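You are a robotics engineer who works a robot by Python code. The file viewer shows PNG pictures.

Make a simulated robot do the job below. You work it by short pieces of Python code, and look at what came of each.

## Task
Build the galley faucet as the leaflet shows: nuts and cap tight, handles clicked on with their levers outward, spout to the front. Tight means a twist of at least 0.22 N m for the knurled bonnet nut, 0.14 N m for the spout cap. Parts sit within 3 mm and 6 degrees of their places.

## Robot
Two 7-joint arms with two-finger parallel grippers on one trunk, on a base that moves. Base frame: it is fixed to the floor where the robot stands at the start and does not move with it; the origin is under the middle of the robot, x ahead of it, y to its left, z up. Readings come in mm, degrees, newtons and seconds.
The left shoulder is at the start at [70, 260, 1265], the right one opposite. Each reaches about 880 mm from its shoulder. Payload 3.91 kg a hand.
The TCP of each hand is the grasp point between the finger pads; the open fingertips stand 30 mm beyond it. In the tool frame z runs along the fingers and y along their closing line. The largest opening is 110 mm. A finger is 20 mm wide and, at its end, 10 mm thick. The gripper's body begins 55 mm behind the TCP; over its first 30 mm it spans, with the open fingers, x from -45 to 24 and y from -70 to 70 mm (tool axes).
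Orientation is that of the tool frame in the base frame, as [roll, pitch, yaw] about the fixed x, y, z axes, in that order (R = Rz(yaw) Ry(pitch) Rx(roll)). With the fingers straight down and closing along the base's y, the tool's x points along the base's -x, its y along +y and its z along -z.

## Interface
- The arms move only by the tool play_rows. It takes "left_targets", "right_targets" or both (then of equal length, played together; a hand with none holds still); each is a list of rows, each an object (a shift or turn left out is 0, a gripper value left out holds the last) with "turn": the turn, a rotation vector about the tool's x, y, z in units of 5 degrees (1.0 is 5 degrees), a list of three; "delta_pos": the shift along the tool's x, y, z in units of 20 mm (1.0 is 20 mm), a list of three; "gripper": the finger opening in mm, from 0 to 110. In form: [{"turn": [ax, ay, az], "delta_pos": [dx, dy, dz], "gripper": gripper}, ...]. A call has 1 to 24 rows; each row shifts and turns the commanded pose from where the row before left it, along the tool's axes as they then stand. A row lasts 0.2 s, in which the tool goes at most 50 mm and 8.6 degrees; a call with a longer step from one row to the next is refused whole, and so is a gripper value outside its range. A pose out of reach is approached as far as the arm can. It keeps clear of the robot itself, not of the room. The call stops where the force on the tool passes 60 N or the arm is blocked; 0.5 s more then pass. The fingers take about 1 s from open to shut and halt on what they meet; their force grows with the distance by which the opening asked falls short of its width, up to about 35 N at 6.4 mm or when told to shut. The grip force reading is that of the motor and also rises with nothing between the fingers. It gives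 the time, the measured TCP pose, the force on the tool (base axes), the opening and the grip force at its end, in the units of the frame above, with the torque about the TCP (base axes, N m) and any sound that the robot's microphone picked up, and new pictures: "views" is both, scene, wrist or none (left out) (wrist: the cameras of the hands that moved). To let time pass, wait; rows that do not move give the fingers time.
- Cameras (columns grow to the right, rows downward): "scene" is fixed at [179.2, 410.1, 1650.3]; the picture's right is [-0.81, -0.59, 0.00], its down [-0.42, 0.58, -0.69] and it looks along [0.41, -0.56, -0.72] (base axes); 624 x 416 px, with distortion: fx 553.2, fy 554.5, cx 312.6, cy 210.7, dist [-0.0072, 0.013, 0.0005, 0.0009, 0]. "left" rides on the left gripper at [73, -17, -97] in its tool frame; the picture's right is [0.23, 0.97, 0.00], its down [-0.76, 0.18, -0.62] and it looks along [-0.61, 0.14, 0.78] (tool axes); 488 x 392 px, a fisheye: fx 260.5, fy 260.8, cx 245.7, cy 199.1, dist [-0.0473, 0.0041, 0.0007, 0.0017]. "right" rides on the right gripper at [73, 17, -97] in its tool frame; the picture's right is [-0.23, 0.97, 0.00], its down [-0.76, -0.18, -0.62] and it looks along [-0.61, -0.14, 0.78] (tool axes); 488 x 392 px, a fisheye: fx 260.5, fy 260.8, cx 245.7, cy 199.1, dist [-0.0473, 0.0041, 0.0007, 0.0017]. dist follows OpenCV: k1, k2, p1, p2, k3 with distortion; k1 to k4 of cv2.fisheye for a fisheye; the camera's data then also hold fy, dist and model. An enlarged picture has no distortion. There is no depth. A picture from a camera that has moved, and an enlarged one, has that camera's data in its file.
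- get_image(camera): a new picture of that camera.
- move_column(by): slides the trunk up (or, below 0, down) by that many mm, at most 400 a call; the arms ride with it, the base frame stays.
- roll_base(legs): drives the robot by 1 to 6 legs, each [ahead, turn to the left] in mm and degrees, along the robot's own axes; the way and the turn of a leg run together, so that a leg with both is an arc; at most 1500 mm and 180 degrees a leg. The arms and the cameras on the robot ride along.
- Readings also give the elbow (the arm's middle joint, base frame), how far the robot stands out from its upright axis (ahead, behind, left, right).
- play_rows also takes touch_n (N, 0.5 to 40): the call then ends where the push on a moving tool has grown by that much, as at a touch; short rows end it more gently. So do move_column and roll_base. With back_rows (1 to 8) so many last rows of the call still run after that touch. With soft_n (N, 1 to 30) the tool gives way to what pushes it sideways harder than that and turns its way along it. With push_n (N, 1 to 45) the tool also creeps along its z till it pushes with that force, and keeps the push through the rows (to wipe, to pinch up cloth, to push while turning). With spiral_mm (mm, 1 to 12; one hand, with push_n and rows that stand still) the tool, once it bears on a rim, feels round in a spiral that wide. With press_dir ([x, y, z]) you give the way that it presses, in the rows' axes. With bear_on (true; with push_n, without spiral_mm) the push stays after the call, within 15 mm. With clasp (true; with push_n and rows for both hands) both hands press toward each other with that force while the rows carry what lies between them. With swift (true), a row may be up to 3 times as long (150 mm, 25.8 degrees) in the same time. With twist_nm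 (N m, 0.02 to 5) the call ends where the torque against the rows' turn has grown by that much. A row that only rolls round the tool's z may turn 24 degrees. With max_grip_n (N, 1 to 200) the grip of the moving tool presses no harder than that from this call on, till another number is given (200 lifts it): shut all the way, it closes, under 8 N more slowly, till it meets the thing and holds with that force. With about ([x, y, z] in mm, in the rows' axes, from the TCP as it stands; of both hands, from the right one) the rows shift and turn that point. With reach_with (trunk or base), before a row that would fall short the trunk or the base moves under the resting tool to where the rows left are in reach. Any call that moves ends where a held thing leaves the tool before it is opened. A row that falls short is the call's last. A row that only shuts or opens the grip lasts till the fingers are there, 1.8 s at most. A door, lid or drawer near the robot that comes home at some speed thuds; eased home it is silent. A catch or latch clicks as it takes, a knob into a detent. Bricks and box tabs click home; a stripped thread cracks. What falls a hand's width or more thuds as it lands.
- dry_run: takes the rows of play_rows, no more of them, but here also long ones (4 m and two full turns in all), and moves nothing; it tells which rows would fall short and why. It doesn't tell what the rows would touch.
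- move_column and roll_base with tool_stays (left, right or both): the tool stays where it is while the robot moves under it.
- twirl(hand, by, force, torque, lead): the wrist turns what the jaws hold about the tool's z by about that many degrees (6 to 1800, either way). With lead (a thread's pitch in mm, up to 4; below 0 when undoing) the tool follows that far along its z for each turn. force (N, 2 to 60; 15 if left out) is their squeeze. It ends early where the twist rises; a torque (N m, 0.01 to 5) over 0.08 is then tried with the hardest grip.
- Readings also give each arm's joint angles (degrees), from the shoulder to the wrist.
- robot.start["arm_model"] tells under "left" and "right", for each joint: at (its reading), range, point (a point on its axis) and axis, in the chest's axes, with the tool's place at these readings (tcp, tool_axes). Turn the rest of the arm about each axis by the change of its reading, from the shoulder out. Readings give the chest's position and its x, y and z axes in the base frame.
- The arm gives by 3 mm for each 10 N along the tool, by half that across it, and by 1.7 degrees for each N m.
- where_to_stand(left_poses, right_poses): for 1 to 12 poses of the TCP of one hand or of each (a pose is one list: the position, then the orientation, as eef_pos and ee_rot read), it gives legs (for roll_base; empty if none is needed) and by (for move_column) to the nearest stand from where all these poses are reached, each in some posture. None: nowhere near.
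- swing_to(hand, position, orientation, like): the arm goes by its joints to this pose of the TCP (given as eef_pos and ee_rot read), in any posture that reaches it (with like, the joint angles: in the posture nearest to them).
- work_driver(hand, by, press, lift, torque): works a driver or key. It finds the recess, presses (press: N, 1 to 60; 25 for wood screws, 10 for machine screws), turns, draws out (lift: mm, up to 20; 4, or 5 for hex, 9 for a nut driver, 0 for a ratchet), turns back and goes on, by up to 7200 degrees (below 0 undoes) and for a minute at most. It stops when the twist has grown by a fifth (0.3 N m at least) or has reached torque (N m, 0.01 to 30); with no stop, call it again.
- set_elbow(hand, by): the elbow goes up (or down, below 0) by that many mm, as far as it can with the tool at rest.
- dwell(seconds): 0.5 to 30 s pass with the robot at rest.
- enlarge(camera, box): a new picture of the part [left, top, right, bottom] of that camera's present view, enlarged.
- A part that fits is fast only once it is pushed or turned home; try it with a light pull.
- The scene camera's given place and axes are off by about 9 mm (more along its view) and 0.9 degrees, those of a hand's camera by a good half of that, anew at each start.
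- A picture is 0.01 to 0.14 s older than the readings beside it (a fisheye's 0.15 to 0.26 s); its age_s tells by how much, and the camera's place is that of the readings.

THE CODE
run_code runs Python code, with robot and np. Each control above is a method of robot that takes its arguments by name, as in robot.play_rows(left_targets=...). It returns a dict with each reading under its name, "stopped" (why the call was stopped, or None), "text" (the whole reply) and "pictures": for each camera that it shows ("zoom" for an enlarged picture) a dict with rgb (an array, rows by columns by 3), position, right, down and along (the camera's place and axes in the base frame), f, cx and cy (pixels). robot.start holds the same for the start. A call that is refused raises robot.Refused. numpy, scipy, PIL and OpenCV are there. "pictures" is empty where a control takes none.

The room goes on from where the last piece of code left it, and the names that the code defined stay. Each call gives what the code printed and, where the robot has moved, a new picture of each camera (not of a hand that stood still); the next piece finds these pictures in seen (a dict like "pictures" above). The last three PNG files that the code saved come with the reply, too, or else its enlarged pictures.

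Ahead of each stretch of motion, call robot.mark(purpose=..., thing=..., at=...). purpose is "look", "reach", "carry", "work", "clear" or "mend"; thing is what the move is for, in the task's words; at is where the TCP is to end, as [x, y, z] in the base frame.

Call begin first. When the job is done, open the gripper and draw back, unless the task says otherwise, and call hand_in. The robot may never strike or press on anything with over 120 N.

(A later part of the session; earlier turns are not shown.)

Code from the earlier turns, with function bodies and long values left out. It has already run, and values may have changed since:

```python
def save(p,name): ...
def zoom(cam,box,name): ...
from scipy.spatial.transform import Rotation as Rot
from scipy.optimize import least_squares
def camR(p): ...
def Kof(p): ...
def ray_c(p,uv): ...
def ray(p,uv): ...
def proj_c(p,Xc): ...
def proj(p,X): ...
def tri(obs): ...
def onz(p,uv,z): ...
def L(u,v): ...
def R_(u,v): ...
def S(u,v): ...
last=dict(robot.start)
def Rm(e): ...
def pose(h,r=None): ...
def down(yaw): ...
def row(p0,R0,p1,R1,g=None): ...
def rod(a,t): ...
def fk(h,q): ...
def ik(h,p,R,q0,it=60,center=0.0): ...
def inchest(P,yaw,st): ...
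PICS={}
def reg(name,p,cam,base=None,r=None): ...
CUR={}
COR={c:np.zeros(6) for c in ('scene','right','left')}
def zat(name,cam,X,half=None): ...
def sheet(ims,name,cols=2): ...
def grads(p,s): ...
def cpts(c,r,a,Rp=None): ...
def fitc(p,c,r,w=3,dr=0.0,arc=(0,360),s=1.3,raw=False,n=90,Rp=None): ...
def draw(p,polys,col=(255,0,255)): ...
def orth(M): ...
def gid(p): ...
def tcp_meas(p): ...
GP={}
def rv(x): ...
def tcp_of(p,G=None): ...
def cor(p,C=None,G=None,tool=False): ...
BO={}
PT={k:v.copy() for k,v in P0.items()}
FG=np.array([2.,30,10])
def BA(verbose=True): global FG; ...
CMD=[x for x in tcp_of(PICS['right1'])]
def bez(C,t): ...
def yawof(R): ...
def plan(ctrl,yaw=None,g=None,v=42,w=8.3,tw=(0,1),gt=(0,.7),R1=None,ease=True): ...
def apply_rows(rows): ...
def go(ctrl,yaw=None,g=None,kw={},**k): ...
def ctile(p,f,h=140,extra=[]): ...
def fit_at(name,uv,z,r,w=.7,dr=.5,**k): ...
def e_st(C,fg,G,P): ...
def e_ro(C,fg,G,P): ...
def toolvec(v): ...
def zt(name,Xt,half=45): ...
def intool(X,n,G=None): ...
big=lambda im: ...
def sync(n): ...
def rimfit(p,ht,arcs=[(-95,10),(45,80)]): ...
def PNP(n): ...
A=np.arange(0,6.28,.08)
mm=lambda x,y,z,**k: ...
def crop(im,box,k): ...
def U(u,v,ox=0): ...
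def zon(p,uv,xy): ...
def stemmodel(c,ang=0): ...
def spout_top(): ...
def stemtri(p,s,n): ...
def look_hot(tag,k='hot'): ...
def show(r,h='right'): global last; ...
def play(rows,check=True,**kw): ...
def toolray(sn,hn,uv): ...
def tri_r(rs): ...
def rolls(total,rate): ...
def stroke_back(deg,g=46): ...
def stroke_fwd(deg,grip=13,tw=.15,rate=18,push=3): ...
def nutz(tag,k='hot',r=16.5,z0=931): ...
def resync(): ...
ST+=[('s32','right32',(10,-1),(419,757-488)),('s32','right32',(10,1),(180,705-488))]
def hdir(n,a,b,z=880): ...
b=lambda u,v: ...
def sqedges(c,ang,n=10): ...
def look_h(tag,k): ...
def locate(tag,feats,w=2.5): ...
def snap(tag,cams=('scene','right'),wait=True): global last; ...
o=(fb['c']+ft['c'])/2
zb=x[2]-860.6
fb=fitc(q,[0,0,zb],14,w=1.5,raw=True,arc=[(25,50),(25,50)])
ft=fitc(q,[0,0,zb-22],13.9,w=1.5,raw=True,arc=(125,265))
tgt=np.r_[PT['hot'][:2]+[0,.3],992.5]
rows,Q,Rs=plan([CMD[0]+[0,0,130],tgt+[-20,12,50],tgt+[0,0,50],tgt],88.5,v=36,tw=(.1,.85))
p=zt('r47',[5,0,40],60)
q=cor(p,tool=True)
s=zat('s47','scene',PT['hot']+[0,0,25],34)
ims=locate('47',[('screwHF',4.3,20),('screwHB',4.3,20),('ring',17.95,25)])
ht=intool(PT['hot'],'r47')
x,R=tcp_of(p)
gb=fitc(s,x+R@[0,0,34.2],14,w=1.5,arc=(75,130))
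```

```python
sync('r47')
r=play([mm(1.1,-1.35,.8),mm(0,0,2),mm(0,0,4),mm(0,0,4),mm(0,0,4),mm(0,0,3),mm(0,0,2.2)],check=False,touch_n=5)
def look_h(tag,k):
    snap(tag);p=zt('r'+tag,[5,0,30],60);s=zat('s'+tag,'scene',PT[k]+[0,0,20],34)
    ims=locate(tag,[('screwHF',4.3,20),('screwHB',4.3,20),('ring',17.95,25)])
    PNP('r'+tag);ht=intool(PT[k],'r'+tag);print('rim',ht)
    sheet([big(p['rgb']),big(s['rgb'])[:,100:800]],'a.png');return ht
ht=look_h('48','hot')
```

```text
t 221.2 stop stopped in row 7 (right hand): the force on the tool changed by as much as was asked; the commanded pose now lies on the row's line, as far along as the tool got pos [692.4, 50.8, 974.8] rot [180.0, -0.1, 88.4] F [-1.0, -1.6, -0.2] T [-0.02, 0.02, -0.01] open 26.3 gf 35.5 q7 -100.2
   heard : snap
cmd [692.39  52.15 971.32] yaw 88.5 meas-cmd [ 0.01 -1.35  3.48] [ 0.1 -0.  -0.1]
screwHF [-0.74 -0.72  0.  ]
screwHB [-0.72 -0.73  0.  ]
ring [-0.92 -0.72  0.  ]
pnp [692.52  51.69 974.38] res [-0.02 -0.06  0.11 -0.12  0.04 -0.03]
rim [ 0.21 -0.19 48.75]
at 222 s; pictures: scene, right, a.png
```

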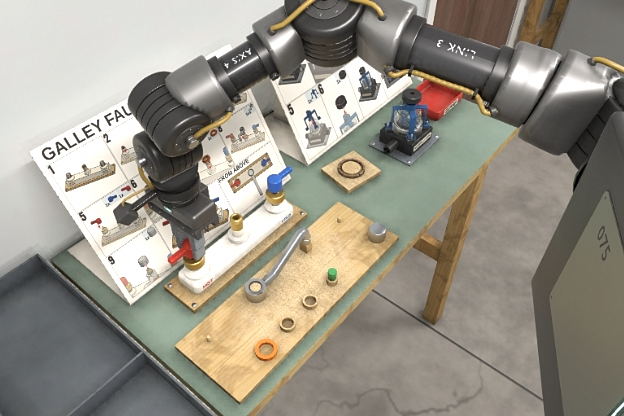

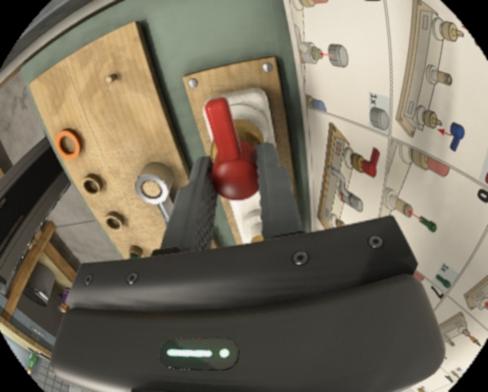

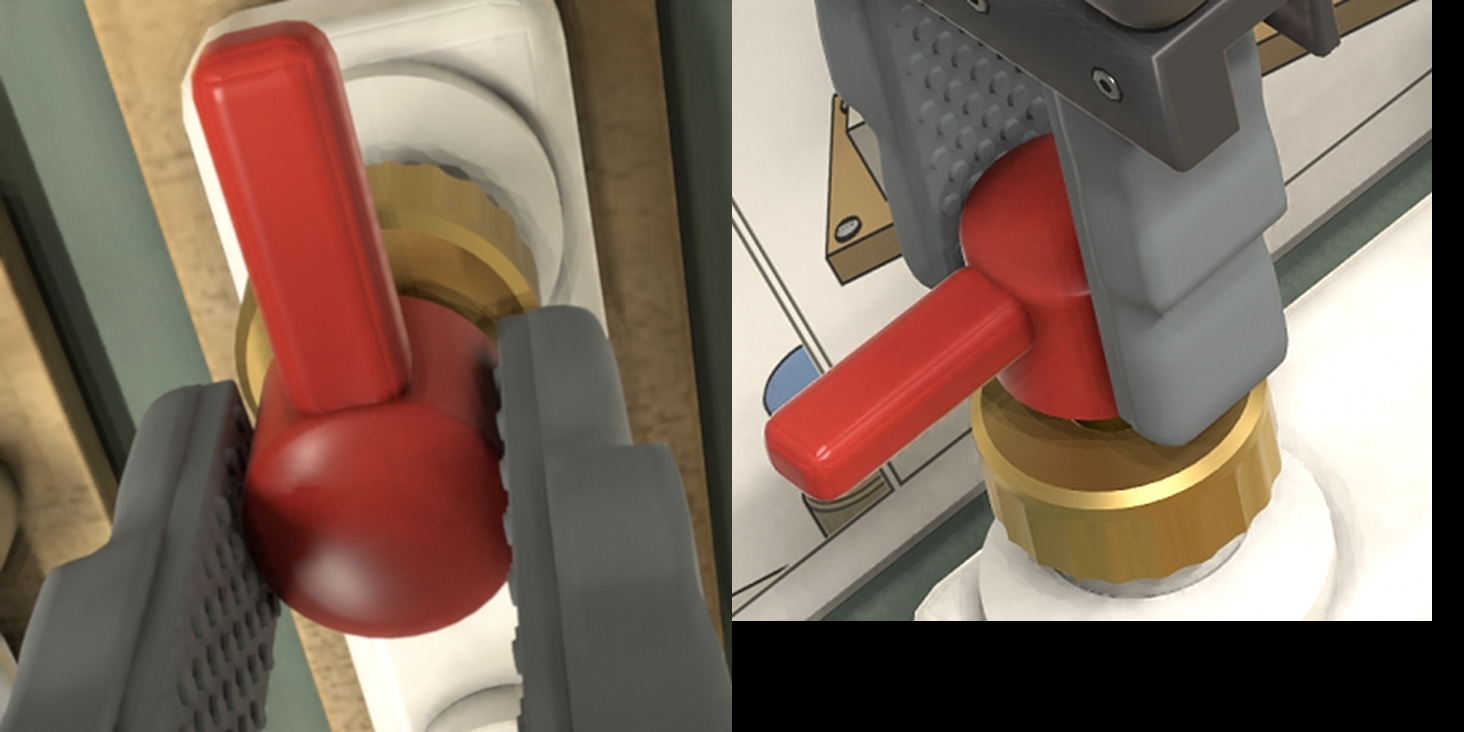

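```python
sync('r48')
robot.mark(purpose='work',thing='red handle',at=CMD[0].tolist())
r=play([mm(0,0,2),mm(0,0,2),mm(0,0,0)],check=False)
r=play([mm(0,0,-3.2),mm(0,0,-2.8),mm(0,0,0)],check=False)
snap('49',wait=False)
s=zat('s49g','scene',PT['green']-[0,0,14],26);s2=zat('s49p','scene',PT['post']-[0,0,20],36)
print(PT['green'],PT['post'])
sheet([crop(s['rgb'],(212,50,412,370),3),crop(s2['rgb'],(162,50,462,370),3)],'a.png')
```

```text
t 222.4 stop None pos [692.4, 50.8, 974.8] rot [179.9, -0.1, 88.4] F [1.4, -3.4, 4.8] T [-0.09, 0.04, 0.01] open 26.3 gf 35.5 q7 -100.2
cmd [692.52  51.69 970.38] yaw 88.5 meas-cmd [-0.12 -0.89  4.42] [ 0.1 -0.1 -0.1]
t 223.1 stop None pos [692.4, 50.8, 974.8] rot [180.0, -0.1, 88.4] F [0.2, -2.4, -4.7] T [-0.03, 0.0, -0.01] open 26.3 gf 35.0 q7 -100.0
cmd [692.52  51.69 976.38] yaw 88.5 meas-cmd [-0.12 -0.89 -1.58] [ 0.1 -0.  -0.1]
[501.02 -86.41 892.39] [686.05 -50.03 943.47]
at 223 s; pictures: scene, a.png
```

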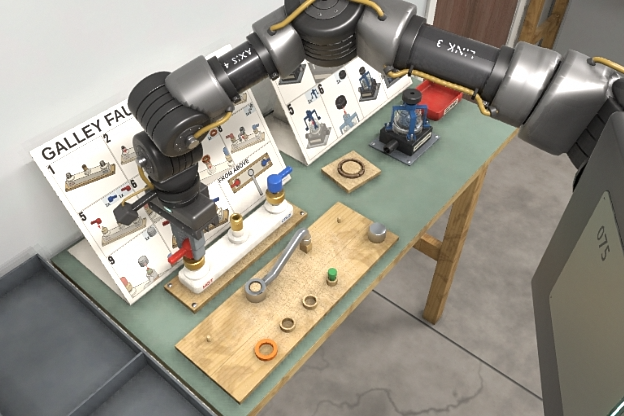

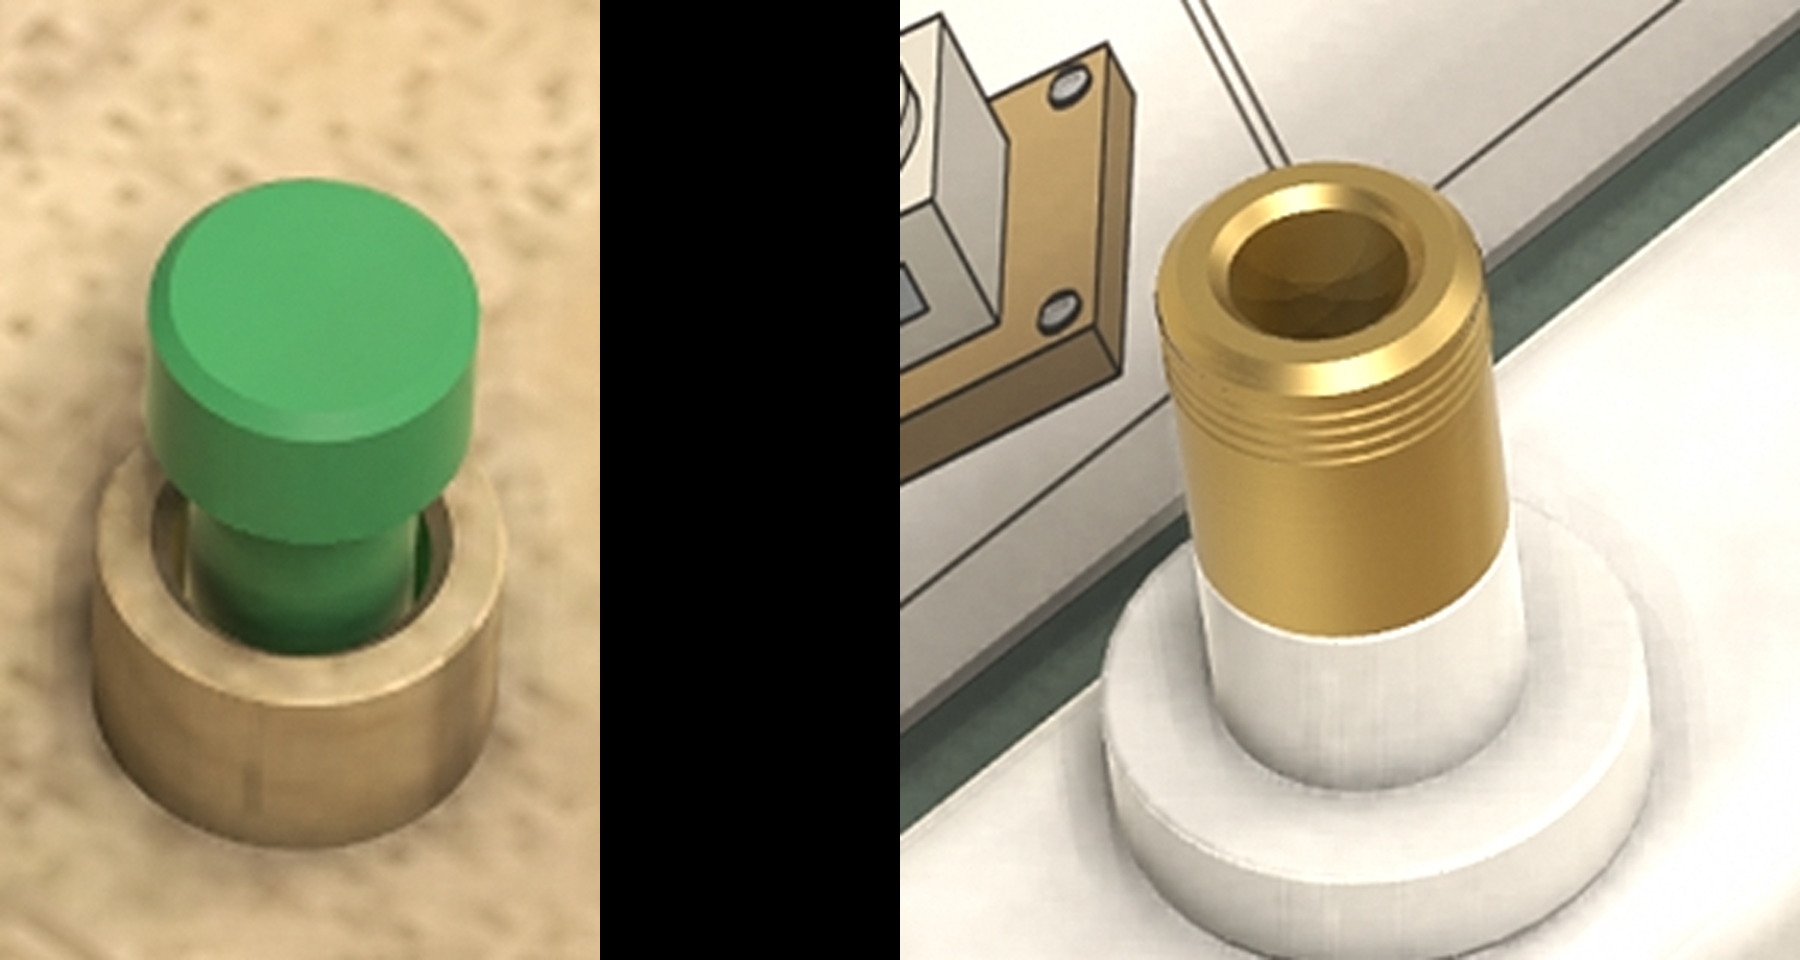

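```python
robot.mark(purpose='clear',thing='red handle',at=(CMD[0]+[0,0,40]).tolist())
r=play([{'gripper':40}],check=False)
CMD[0]=np.array([692.5,51.7,977.5])
tgt=np.r_[PT['green'][:2],932]
robot.mark(purpose='reach',thing='green diverter',at=[tgt[0],tgt[1],914.5])
rows,Q,Rs=plan([CMD[0]+[0,0,85],CMD[0]+[-40,-25,50],tgt+[0,0,110],tgt],100,v=40,tw=(.2,.8));print(Q)
r=play(rows)
snap('50');p=zt('r50',[0,0,45],40);q=cor(p,tool=True)
f=fitc(p,PT['green'],7.1,w=3,dr=.3);BO[('r50','green')]=(f['uv'],1.5);print(f['r'])
s=zat('s50','scene',PT['green'],30)
ims=locate('50',[('cap',15.4,30),('screwCF',4.3,20)])
PNP('r50');gt=intool(PT['green'],'r50');print(gt)
sheet([big(draw(p,[f])),s],'a.png');sheet(ims,'b.png')
```

```text
t 224.5 stop None pos [692.0, 51.2, 974.8] rot [180.0, -0.1, 88.4] F [-0.3, 0.2, 0.2] T [0.02, 0.02, 0.07] open 40.1 gf 0.2 q7 -100.0
   right_mean force : [0.09, -0.81, -0.61]
cmd [692.52  51.69 976.38] yaw 88.5 meas-cmd [-0.52 -0.49 -1.58] [ 0.1 -0.  -0.1]
[[ 691.67   51.17  994.67]
 [ 678.54   42.31 1023.94]
 [ 648.77   21.45 1032.79]
 [ 618.07   -0.54 1030.84]
 [ 587.9   -22.42 1024.29]
 [ 558.63  -43.82 1013.49]
 [ 531.38  -63.89  996.71]
 [ 509.75  -79.91  970.49]
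 [ 501.94  -85.73  945.46]
 [ 501.02  -86.41  932.  ]]
t 226.9 stop None pos [501.2, -86.1, 930.6] rot [180.0, 0.3, 100.2] F [0.6, -0.3, -0.9] T [-0.01, -0.04, -0.02] open 40.1 gf 0.0 q7 -83.9
cmd [501.02 -86.41 932.  ] yaw 100.0 meas-cmd [ 0.18  0.31 -1.4 ] [-0.3  -0.05  0.2 ]
7.323085606684077
cap [-0.95  0.87  0.  ]
screwCF [-0.02 -2.47  0.  ]
pnp [501.22 -86.11 931.07] res [-0.63  0.02  1.89  0.84 -0.   -3.34]
[-0.14 -0.25 38.68]
at 227 s; pictures: scene, right, a.png, b.png
```

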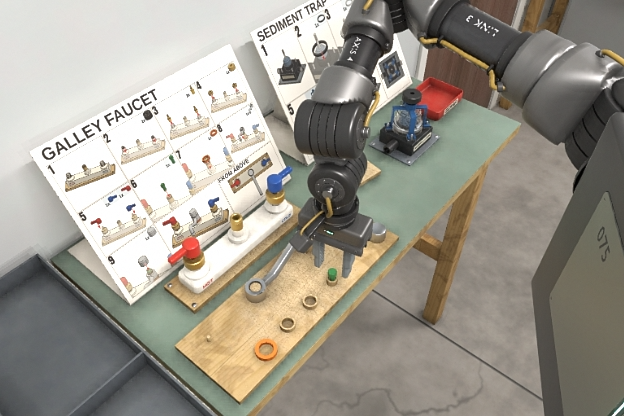

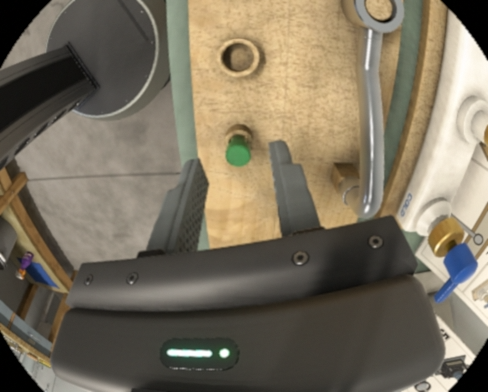

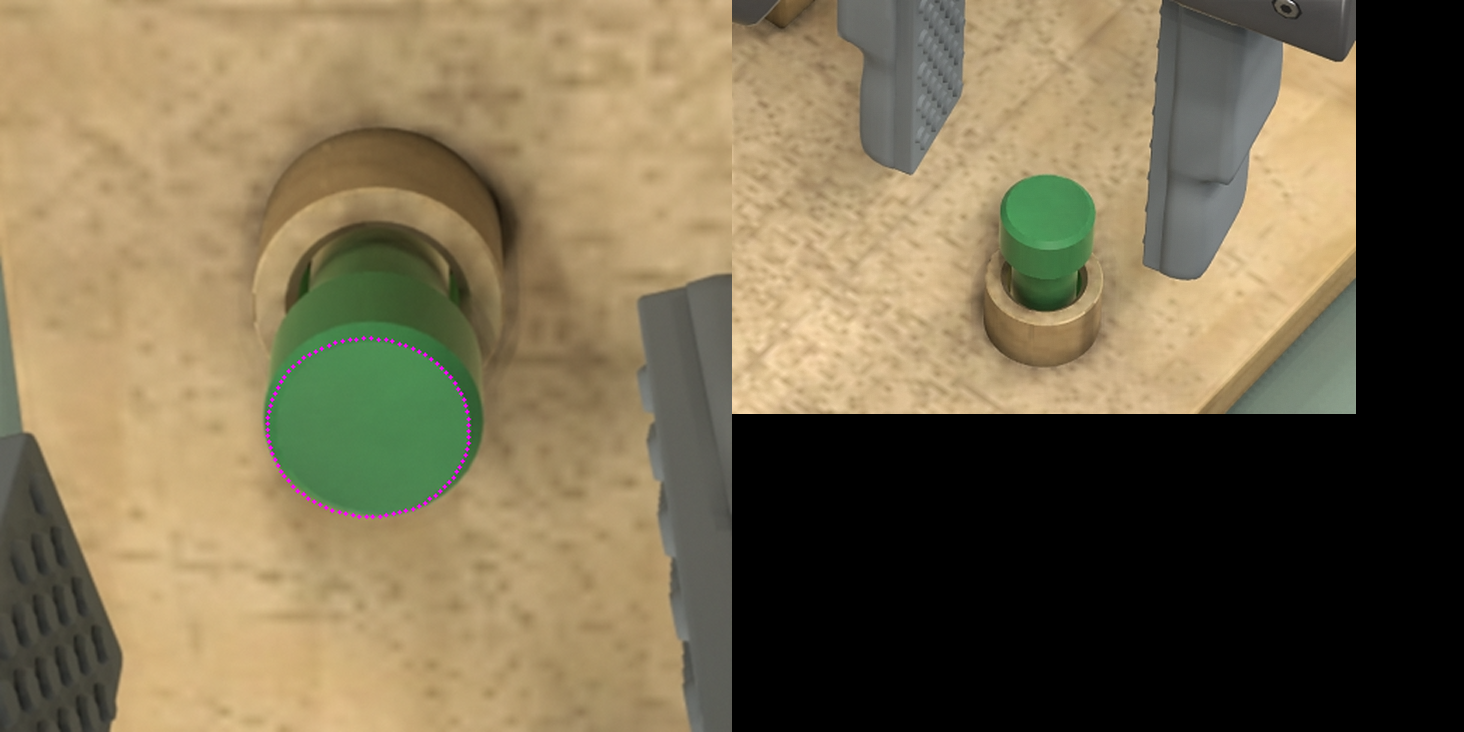

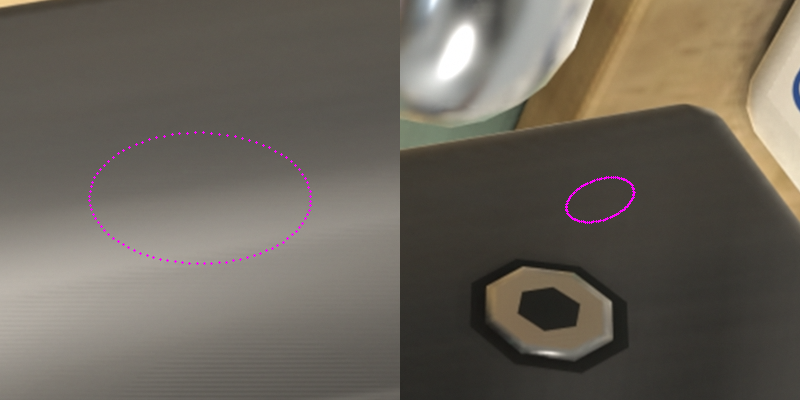

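```python
BO.pop(('r50_cap','cap'));BO.pop(('r50_screwCF','screwCF'))
def PNP(n):
    g=gid(PICS[n]);l=[(PICS[m],k,uv,s) for (m,k),(uv,s) in BO.items() if gid(PICS[m])==g];l2=[t for t in ST if gid(PICS[t[1]])==g]
    def res(x):
        G={g:x};r=[(proj(cor(p,COR,G),PT[k])[0]-uv)/s for p,k,uv,s in l]
        for sn,h,(xx,sy),uv in l2:
            xt,R=tcp_of(PICS[h],G);r.append((proj(cor(PICS[sn]),xt+R@np.array([np.sign(xx)*FG[2],sy*(PICS[h]['open']/2+FG[0]),FG[1]]))[0]-uv)/2)
        return np.concatenate(r+[x/[1,1,1,.08,.08,.08]])
    s=least_squares(res,np.zeros(6),loss='soft_l1');GP[g]=s.x;print('pnp',tcp_of(PICS[n])[0],'res',s.fun[:-6])
ST+=[('s50','right50',(10,-1),(1143-732,263)),('s50','right50',(10,1),(911-732,174))]
PNP('r50');gt=intool(PT['green'],'r50');print(gt);sync('r50')
psp=zat('r50_sp','right',[600,-50,905],90)
r=go([CMD[0]+toolvec([gt[0],gt[1],6]),CMD[0]+toolvec([gt[0],gt[1],gt[2]-22.5])],v=8)
r=play([{'gripper':0}],check=False,max_grip_n=18)
snap('51');p=zt('r51',[0,0,32],36);q=cor(p,tool=True);f=fitc(q,[0,0,22.5],7.2,w=1.5,raw=True,arc=(150,400));print(f['c'])
sheet([big(draw(p,[f])),zat('s51','scene',PT['green']-[0,0,8],30)],'a.png')
```

```text
pnp [501.09 -86.34 930.92] res [-0.04 -0.7  -0.89  0.71  0.02  0.5 ]
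[ 0.05 -0.09 38.53]
3 rows
t 228.2 stop None pos [499.9, -87.9, 914.4] rot [180.0, 0.2, 100.2] F [0.0, 0.4, 0.2] T [0.04, -0.01, -0.02] open 40.1 gf 0.1 q7 -85.1
cmd [500.99 -86.3  914.89] yaw 100.0 meas-cmd [-1.09 -1.6  -0.49] [-0.2  -0.04  0.2 ]
t 230.0 stop None pos [500.1, -88.2, 914.7] rot [180.0, 0.2, 100.2] F [0.1, 0.4, 0.0] T [0.0, 0.04, 0.03] open 14.8 gf 17.2 q7 -85.2
   right_mean force : [-0.17, 0.29, 0.16]
cmd [500.99 -86.3  914.89] yaw 100.0 meas-cmd [-0.89 -1.9  -0.19] [-0.2  -0.04  0.2 ]
[-0.53 -0.13 22.5 ]
at 231 s; pictures: scene, right, a.png
```

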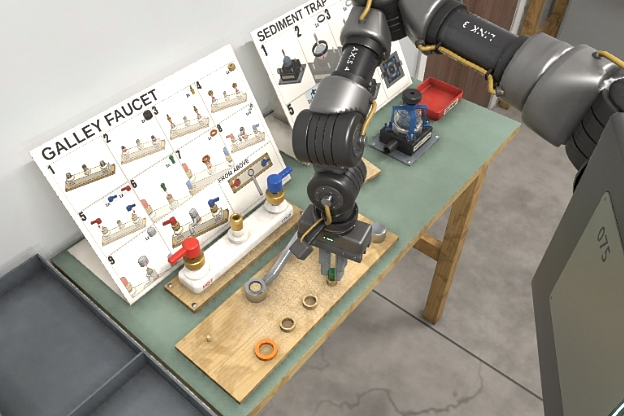

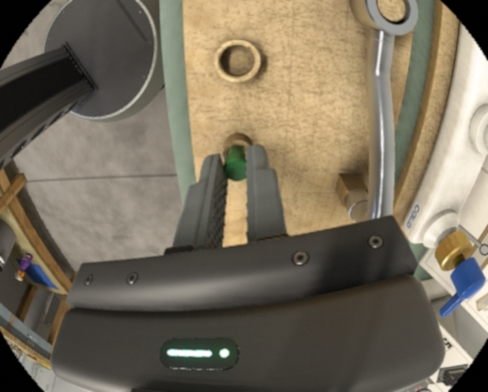

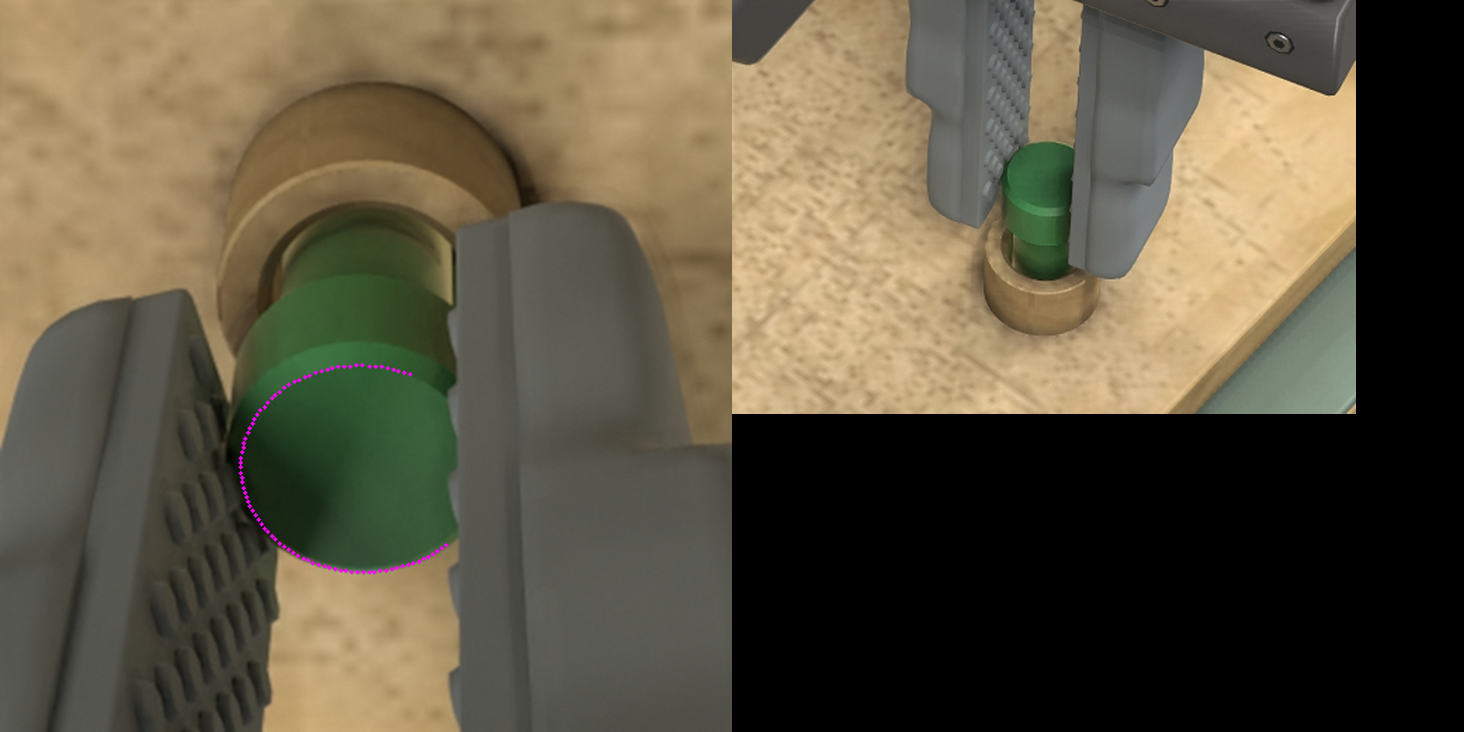

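```python
tgt=np.r_[PT['post'][:2],1003.5]
robot.mark(purpose='carry',thing='green diverter',at=[tgt[0],tgt[1],974.5])
rows,Q,Rs=plan([CMD[0]+[0,0,130],CMD[0]+[15,3,120],tgt+[0,0,55],tgt],v=36);print(Q)
r=play(rows)
snap('52');p=zt('r52',[0,0,50],34);q=cor(p,tool=True)
s=zat('s52','scene',PT['post']+[0,0,14],28)
ims=locate('52',[('hub',17.7,25),('screwHF',4.3,20),('ring',17.95,22)])
PNP('r52');ht=intool(PT['post'],'r52');print('post',ht)
sheet([big(draw(p,[proj(q,cpts(ht,7.2,A)),proj(q,cpts([-.2,0,54],5.5,A))])),big(s['rgb'])[:,100:800]],'a.png');sheet(ims,'b.png',3)
```

```text
[[ 501.1   -86.28  930.54]
 [ 502.65  -85.97  961.81]
 [ 510.18  -84.49  995.25]
 [ 531.58  -80.29 1021.22]
 [ 562.96  -74.13 1033.51]
 [ 596.49  -67.56 1037.55]
 [ 630.24  -60.95 1036.39]
 [ 663.16  -54.51 1029.  ]
 [ 682.64  -50.7  1015.11]
 [ 686.05  -50.03 1003.5 ]]
t 232.9 stop None pos [685.5, -51.1, 1003.4] rot [179.9, 0.0, 100.1] F [-0.9, -0.3, -0.5] T [0.02, 0.01, 0.0] open 14.8 gf 17.5 q7 -114.4
cmd [ 686.05  -50.03 1003.5 ] yaw 100.0 meas-cmd [-0.55 -1.07 -0.1 ] [ 0.02 -0.1   0.1 ]
hub [-0.02 -0.85  0.  ]
screwHF [-2.5 -2.5  0. ]
ring [ 0.24 -0.85  0.  ]
pnp [ 687.59  -50.07 1006.46] res [-2.02  0.68  2.16 -2.34  1.33  2.1 ]
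post [ 0.31 -1.66 62.99]
at 233 s; pictures: scene, right, a.png, b.png
```

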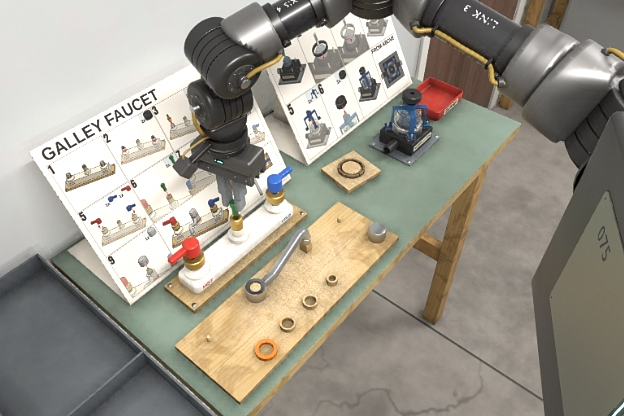

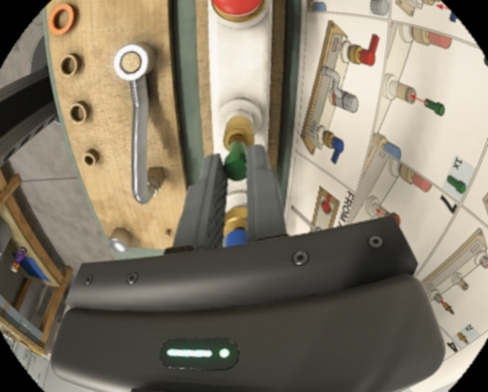

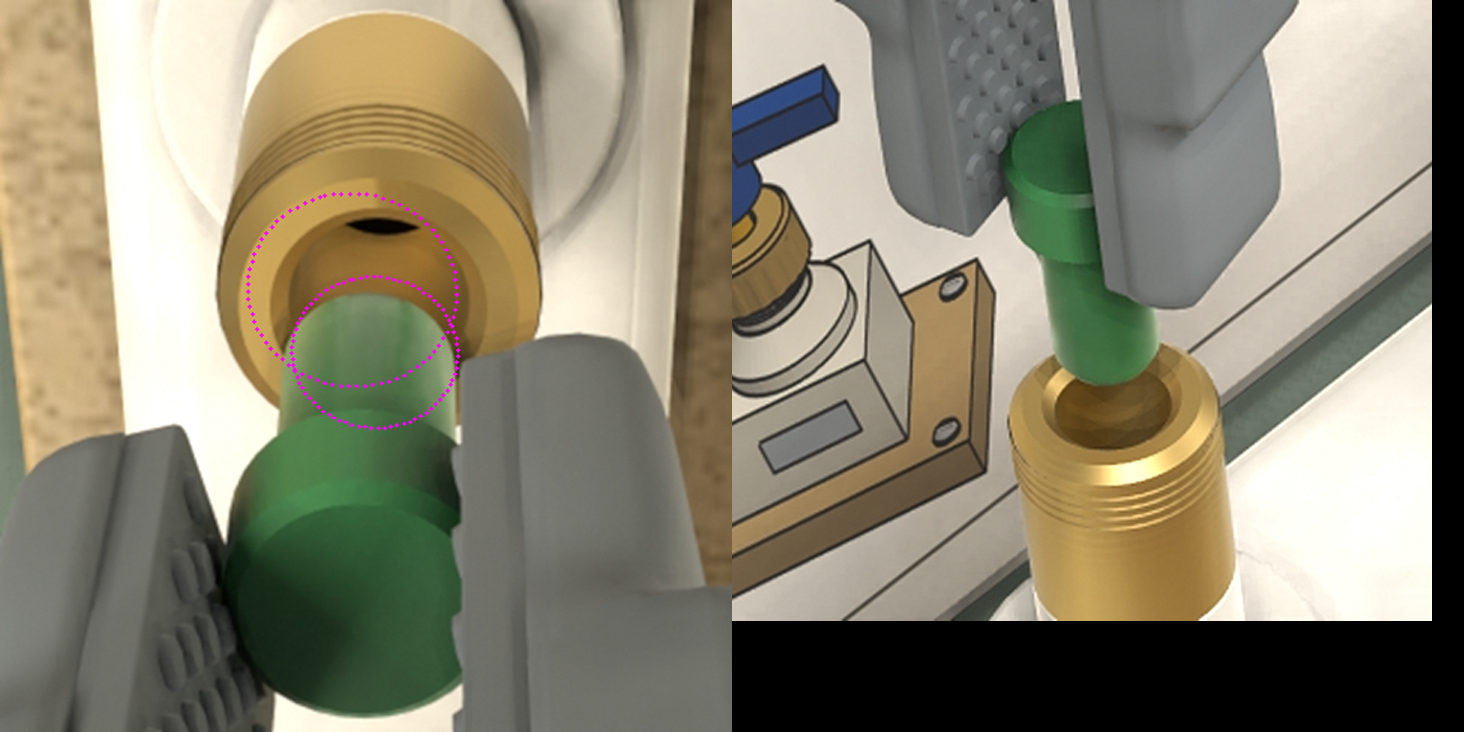

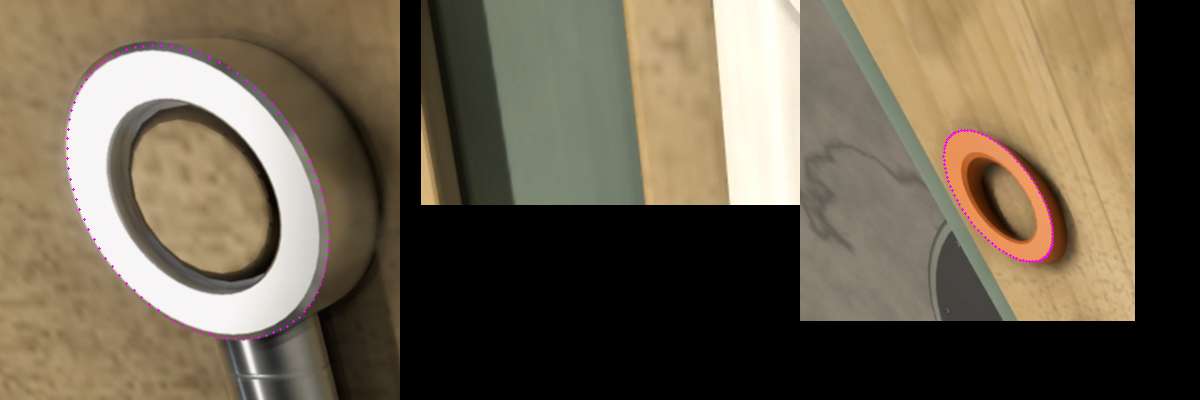

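```python
BO.pop(('r52_screwHF','screwHF'));GP.pop(gid(p))
ST+=[('s52','right52',(10,-1),((1106-732+100)/1.5,288/1.5)),('s52','right52',(10,1),((969-732+100)/1.5,236/1.5))]
PNP('r52');ht=intool(PT['post'],'r52');print(ht);x,R=tcp_of(p)
f1=fitc(q,ht,7.3,w=1.5,dr=.3,raw=True,arc=(-95,95));f2=fitc(q,f1['c'],9.5,w=.4,dr=.3,raw=True,arc=(-110,100))
g1=fitc(s,PT['post'],7.3,w=1,dr=.3,arc=(40,230));g2=fitc(s,g1['c'],9.5,w=.4,dr=.3,arc=(40,230))
print(f1['c'],f1['r'],f2['c'],f2['r'],g1['r'],g2['r'])
X,e=tri([(cor(p),(f1['uv']+f2['uv'])/2),(cor(s),(g1['uv']+g2['uv'])/2)]);print('post',intool(X,'r52'),e,X)
fb=fitc(q,[-.5,0,52.5],5.5,w=1.2,raw=True,arc=(-80,90));gb=fitc(s,x+R@[-.5,0,52.5],5.5,w=1.5,arc=(55,215));X2,e=tri([(cor(p),fb['uv']),(cor(s),gb['uv'])]);print('tip',fb['c'],intool(gb['c'],'r52'),intool(X2,'r52'),e)
sheet([big(draw(p,[f1,f2,fb])),big(draw(s,[g1,g2,gb]))[:,100:800]],'a.png')
```

```text
pnp [ 685.77  -50.31 1003.47] res [-0.24  0.13 -0.05  0.28  0.38 -0.12  0.21  0.06]
[ 0.25  0.23 60.01]
[ 0.07 -0.39 60.01] 6.874605538662248 [-0.08  0.16 60.01] 9.524986769006638 7.37957189090878 9.424003937186004
post [ 0.27  0.13 59.69] [0.21 0.21] [685.94 -50.03 943.79]
tip [-0.38 -0.45 52.5 ] [-0.44  0.58 52.5 ] [ 0.24 -0.11 51.44] [0.19 0.19]
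at 233 s; pictures: a.png
```

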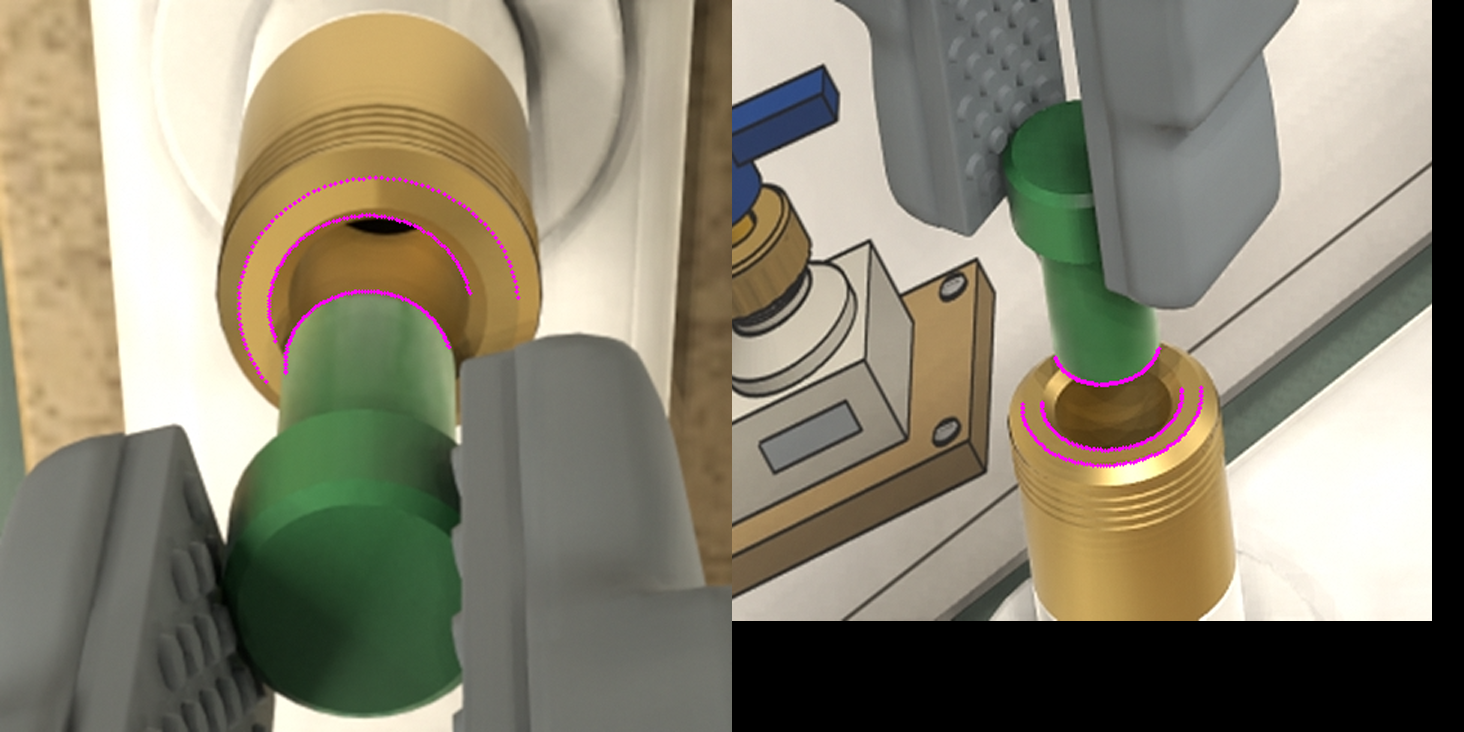

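```python
sync('r52')
a=CMD[0]+toolvec([.1,.3,4]);b_=CMD[0]+toolvec([.1,.3,30.5])
r=go([a,a,b_],v=6,kw=dict(touch_n=5))
snap('53');p=zt('r53',[0,0,32],36);s=zat('s53','scene',PT['post']+[0,0,5],28)
ims=locate('53',[('hub',17.7,25),('ring',17.95,22)])
PNP('r53');print(intool(PT['post'],'r53'))
sheet([big(p['rgb']),big(s['rgb'])[:,100:800]],'a.png')
```

```text
7 rows
t 235.2 stop None pos [686.5, -50.5, 973.7] rot [179.9, 0.0, 100.1] F [0.6, 0.1, 0.8] T [0.0, -0.01, -0.02] open 14.8 gf 17.0 q7 -114.1
cmd [686.05 -50.16 972.97] yaw 100.0 meas-cmd [ 0.45 -0.34  0.73] [ 0.02 -0.1   0.1 ]
hub [0.89 0.29 0.  ]
ring [1.18 0.17 0.  ]
pnp [685.86 -50.04 974.  ] res [-0.08  0.07 -0.14  0.1 ]
[-0.04  0.08 30.53]
at 236 s; pictures: scene, right, a.png
```

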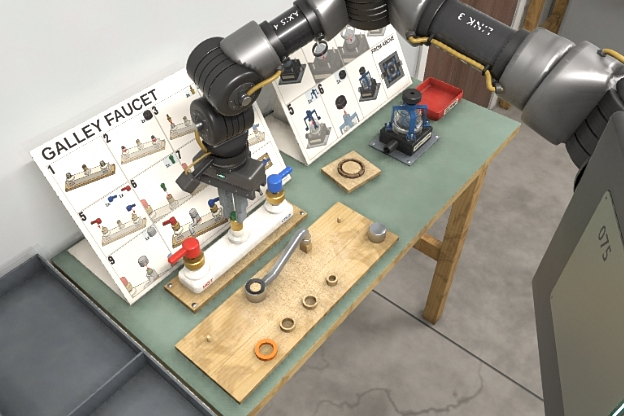

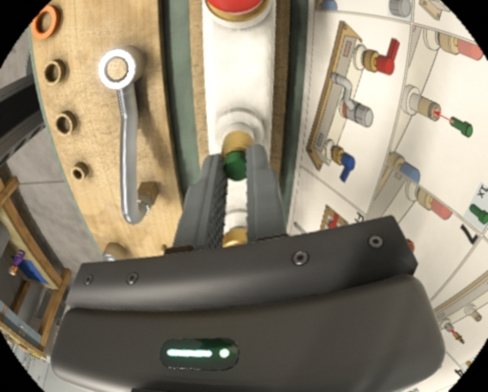

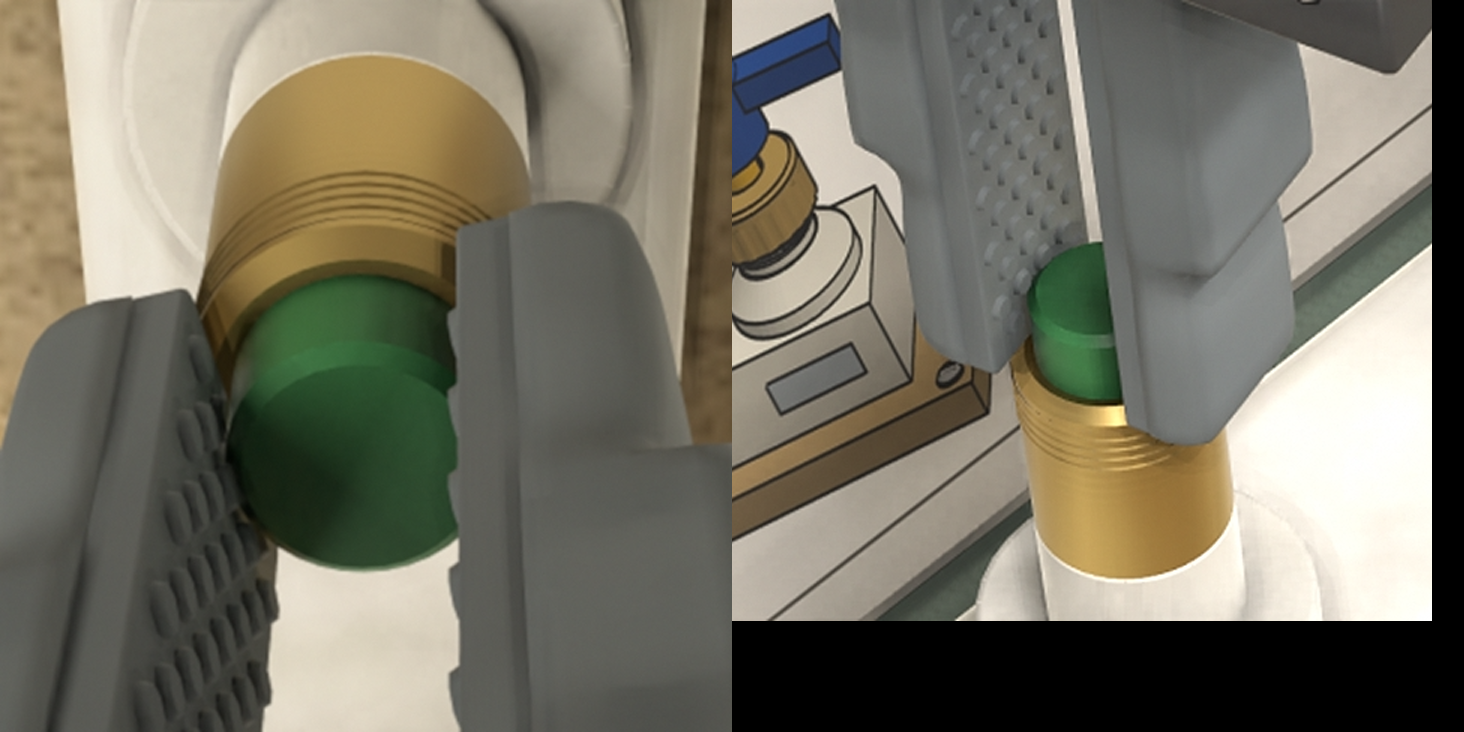

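```python
robot.mark(purpose='work',thing='green diverter',at=CMD[0].tolist())
r=play([mm(0,0,2),mm(0,0,0)],check=False)
robot.mark(purpose='clear',thing='green diverter',at=(CMD[0]+[0,0,30]).tolist())
r=play([mm(0,0,-2.5,gripper=30)],check=False)
tgt=np.r_[PT['ring'][:2],912]
robot.mark(purpose='reach',thing='orange ring',at=[tgt[0],tgt[1],892])
rows,Q,Rs=plan([CMD[0]+[0,0,75],CMD[0]+[-70,10,45],tgt+[0,0,110],tgt],None,52,v=40,gt=(.1,.6));print(Q)
r=play(rows)
snap('54');p=zt('r54',[0,0,43],48);q=cor(p,tool=True)
f=fitc(p,PT['ring'],17.95,w=3,arc=(95,465));BO[('r54','ring')]=(f['uv'],1.5)
s=zat('s54','scene',PT['ring']+[0,0,5],36)
ims=locate('54',[('screwHF',4.3,20),('hub',17.7,28)])
PNP('r54');gt=intool(PT['ring'],'r54');print(gt,PT['ring'])
sheet([big(draw(p,[f])),s],'a.png');sheet(ims,'b.png')
```

```text
t 236.2 stop None pos [686.5, -50.5, 973.7] rot [179.7, 0.1, 100.2] F [0.4, -1.6, 7.1] T [-0.02, -0.04, 0.01] open 14.8 gf 16.6 q7 -114.1
cmd [686.05 -50.16 970.97] yaw 100.0 meas-cmd [ 0.45 -0.34  2.73] [-0.05 -0.31  0.2 ]
t 237.0 stop None pos [686.4, -50.4, 973.6] rot [179.7, 0.1, 100.2] F [-0.8, -0.3, 0.1] T [0.02, 0.0, 0.01] open 29.7 gf 0.1 q7 -113.9
cmd [686.05 -50.16 973.47] yaw 100.0 meas-cmd [ 0.35 -0.24  0.13] [-0.05 -0.31  0.2 ]
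[[ 684.41  -49.82  990.03]
 [ 665.71  -42.71 1015.08]
 [ 634.51  -24.92 1020.95]
 [ 604.83   -3.68 1017.55]
 [ 577.24   19.05 1009.4 ]
 [ 551.9    42.26  996.64]
 [ 529.76   64.36  977.63]
 [ 513.7    81.64  949.85]
 [ 508.35   87.73  925.06]
 [ 507.74   88.45  912.  ]]
t 239.4 stop None pos [507.8, 88.0, 911.7] rot [179.8, 0.2, 100.2] F [0.4, -0.3, 0.2] T [0.01, -0.02, 0.0] open 51.9 gf 0.2 q7 -78.1
cmd [507.74  88.45 912.  ] yaw 100.0 meas-cmd [ 0.06 -0.45 -0.3 ] [-0.16 -0.23  0.2 ]
screwHF [ 0.97 -0.86  0.  ]
hub [-2.89  2.39  0.  ]
pnp [507.22  89.62 912.08] res [-0.53 -1.2  -3.24 -0.24 11.55  6.35]
[-1.18  0.1  43.16] [507.74  88.45 868.93]
at 240 s; pictures: scene, right, a.png, b.png
```

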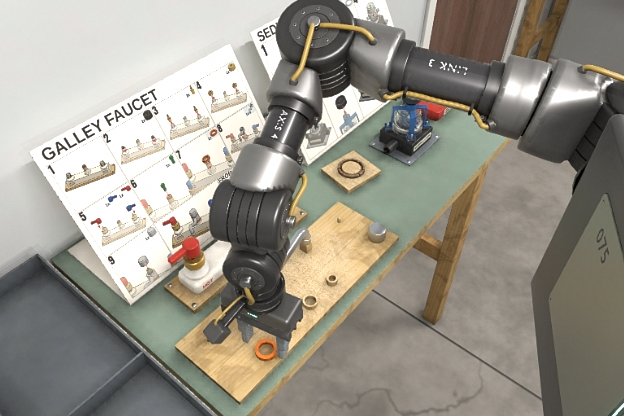

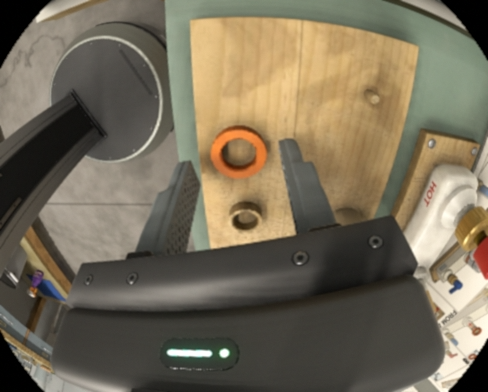

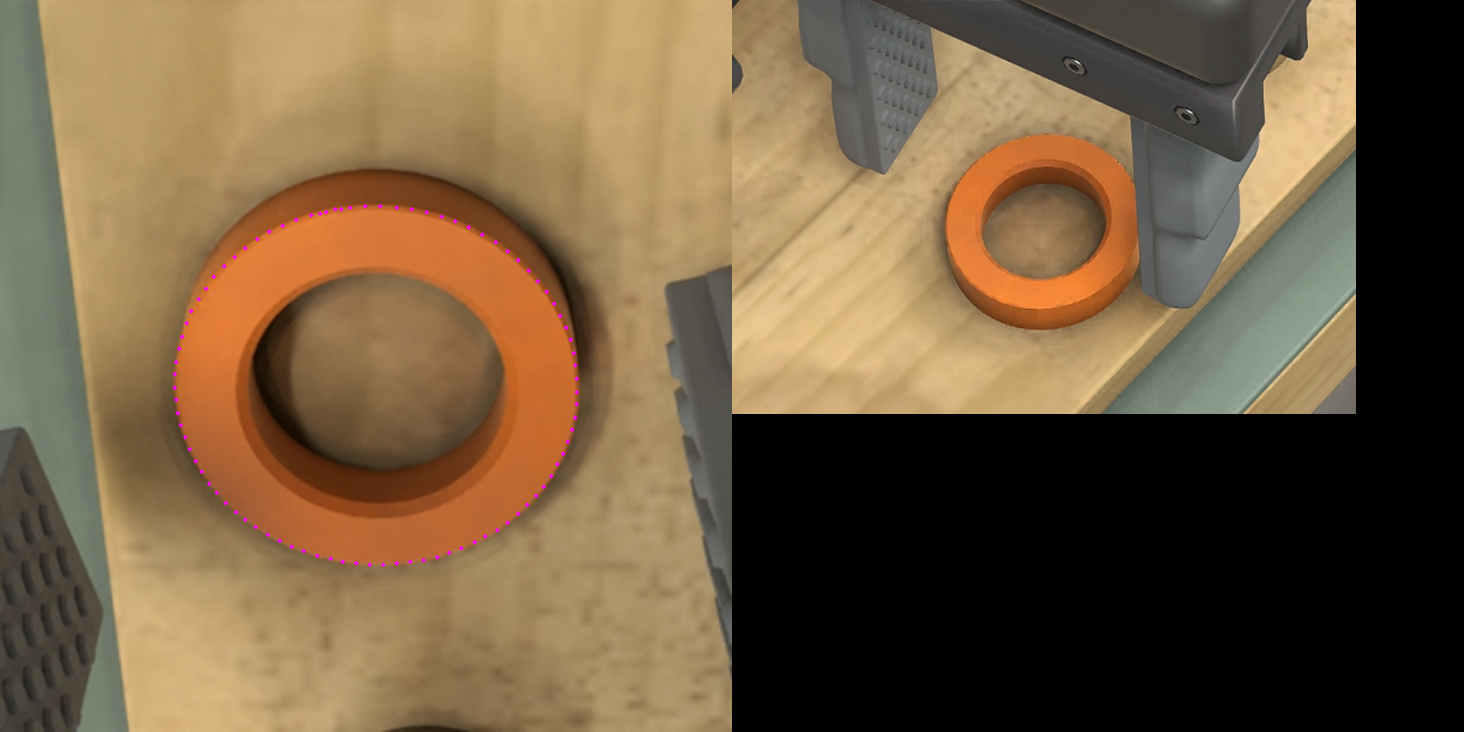

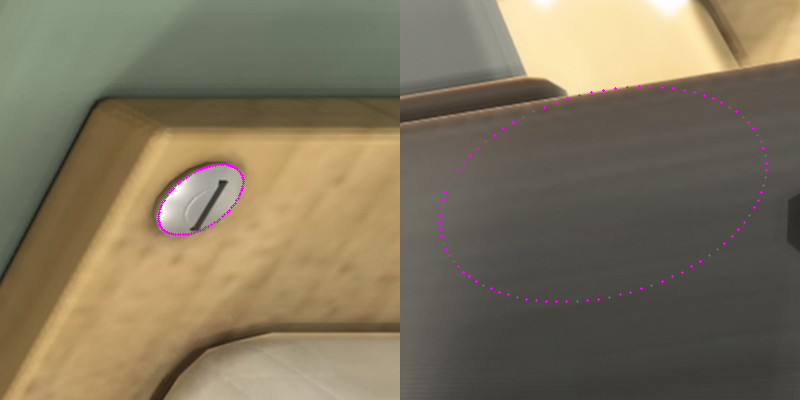

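```python
BO.pop(('r54_hub','hub'));GP.pop(gid(p))
ST+=[('s54','right54',(10,-1),(1142-732,293)),('s54','right54',(10,1),(884-732,174))]
PNP('r54');gt=intool(PT['ring'],'r54');print(gt);sync('r54')
r=go([CMD[0]+toolvec([gt[0],gt[1],6]),CMD[0]+toolvec([gt[0],gt[1],gt[2]-24])],v=8)
r=play([{'gripper':0}],check=False,max_grip_n=22)
snap('55');p=zt('r55',[0,0,26],50);q=cor(p,tool=True);f=fitc(q,[0,0,24],17.95,w=1.5,raw=True,arc=[(-50,40),(135,250)]);f2=fitc(q,f['c'],12.5,w=.6,dr=.3,raw=True);print(f['c'],f2['c'],f2['r'])
sheet([big(draw(p,[f,f2])),zat('s55','scene',PT['ring'],34)],'a.png')
```

```text
pnp [507.18  89.2  911.02] res [-0.53 -0.3  -0.25 -0.09  0.35  0.23  0.2   0.76]
[-0.81  0.21 42.09]
4 rows
t 240.9 stop None pos [507.3, 88.0, 893.8] rot [179.7, 0.2, 100.2] F [-0.1, -0.5, -0.9] T [-0.02, 0.0, 0.0] open 51.9 gf 0.1 q7 -79.2
cmd [507.53  88.44 892.92] yaw 100.0 meas-cmd [-0.23 -0.44  0.88] [-0.14 -0.33  0.2 ]
t 242.1 stop None pos [508.3, 88.3, 895.1] rot [179.7, 0.2, 100.2] F [0.0, 0.0, 0.8] T [-0.02, 0.02, -0.01] open 34.5 gf 19.2 q7 -79.1
   right_mean force : [-0.08, 0.16, 0.4]
cmd [507.53  88.44 892.92] yaw 100.0 meas-cmd [ 0.77 -0.14  2.18] [-0.14 -0.33  0.2 ]
[ 0.57  0.1  24.  ] [ 0.02  0.09 24.  ] 12.2534328803278
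at 243 s; pictures: scene, right, a.png
```

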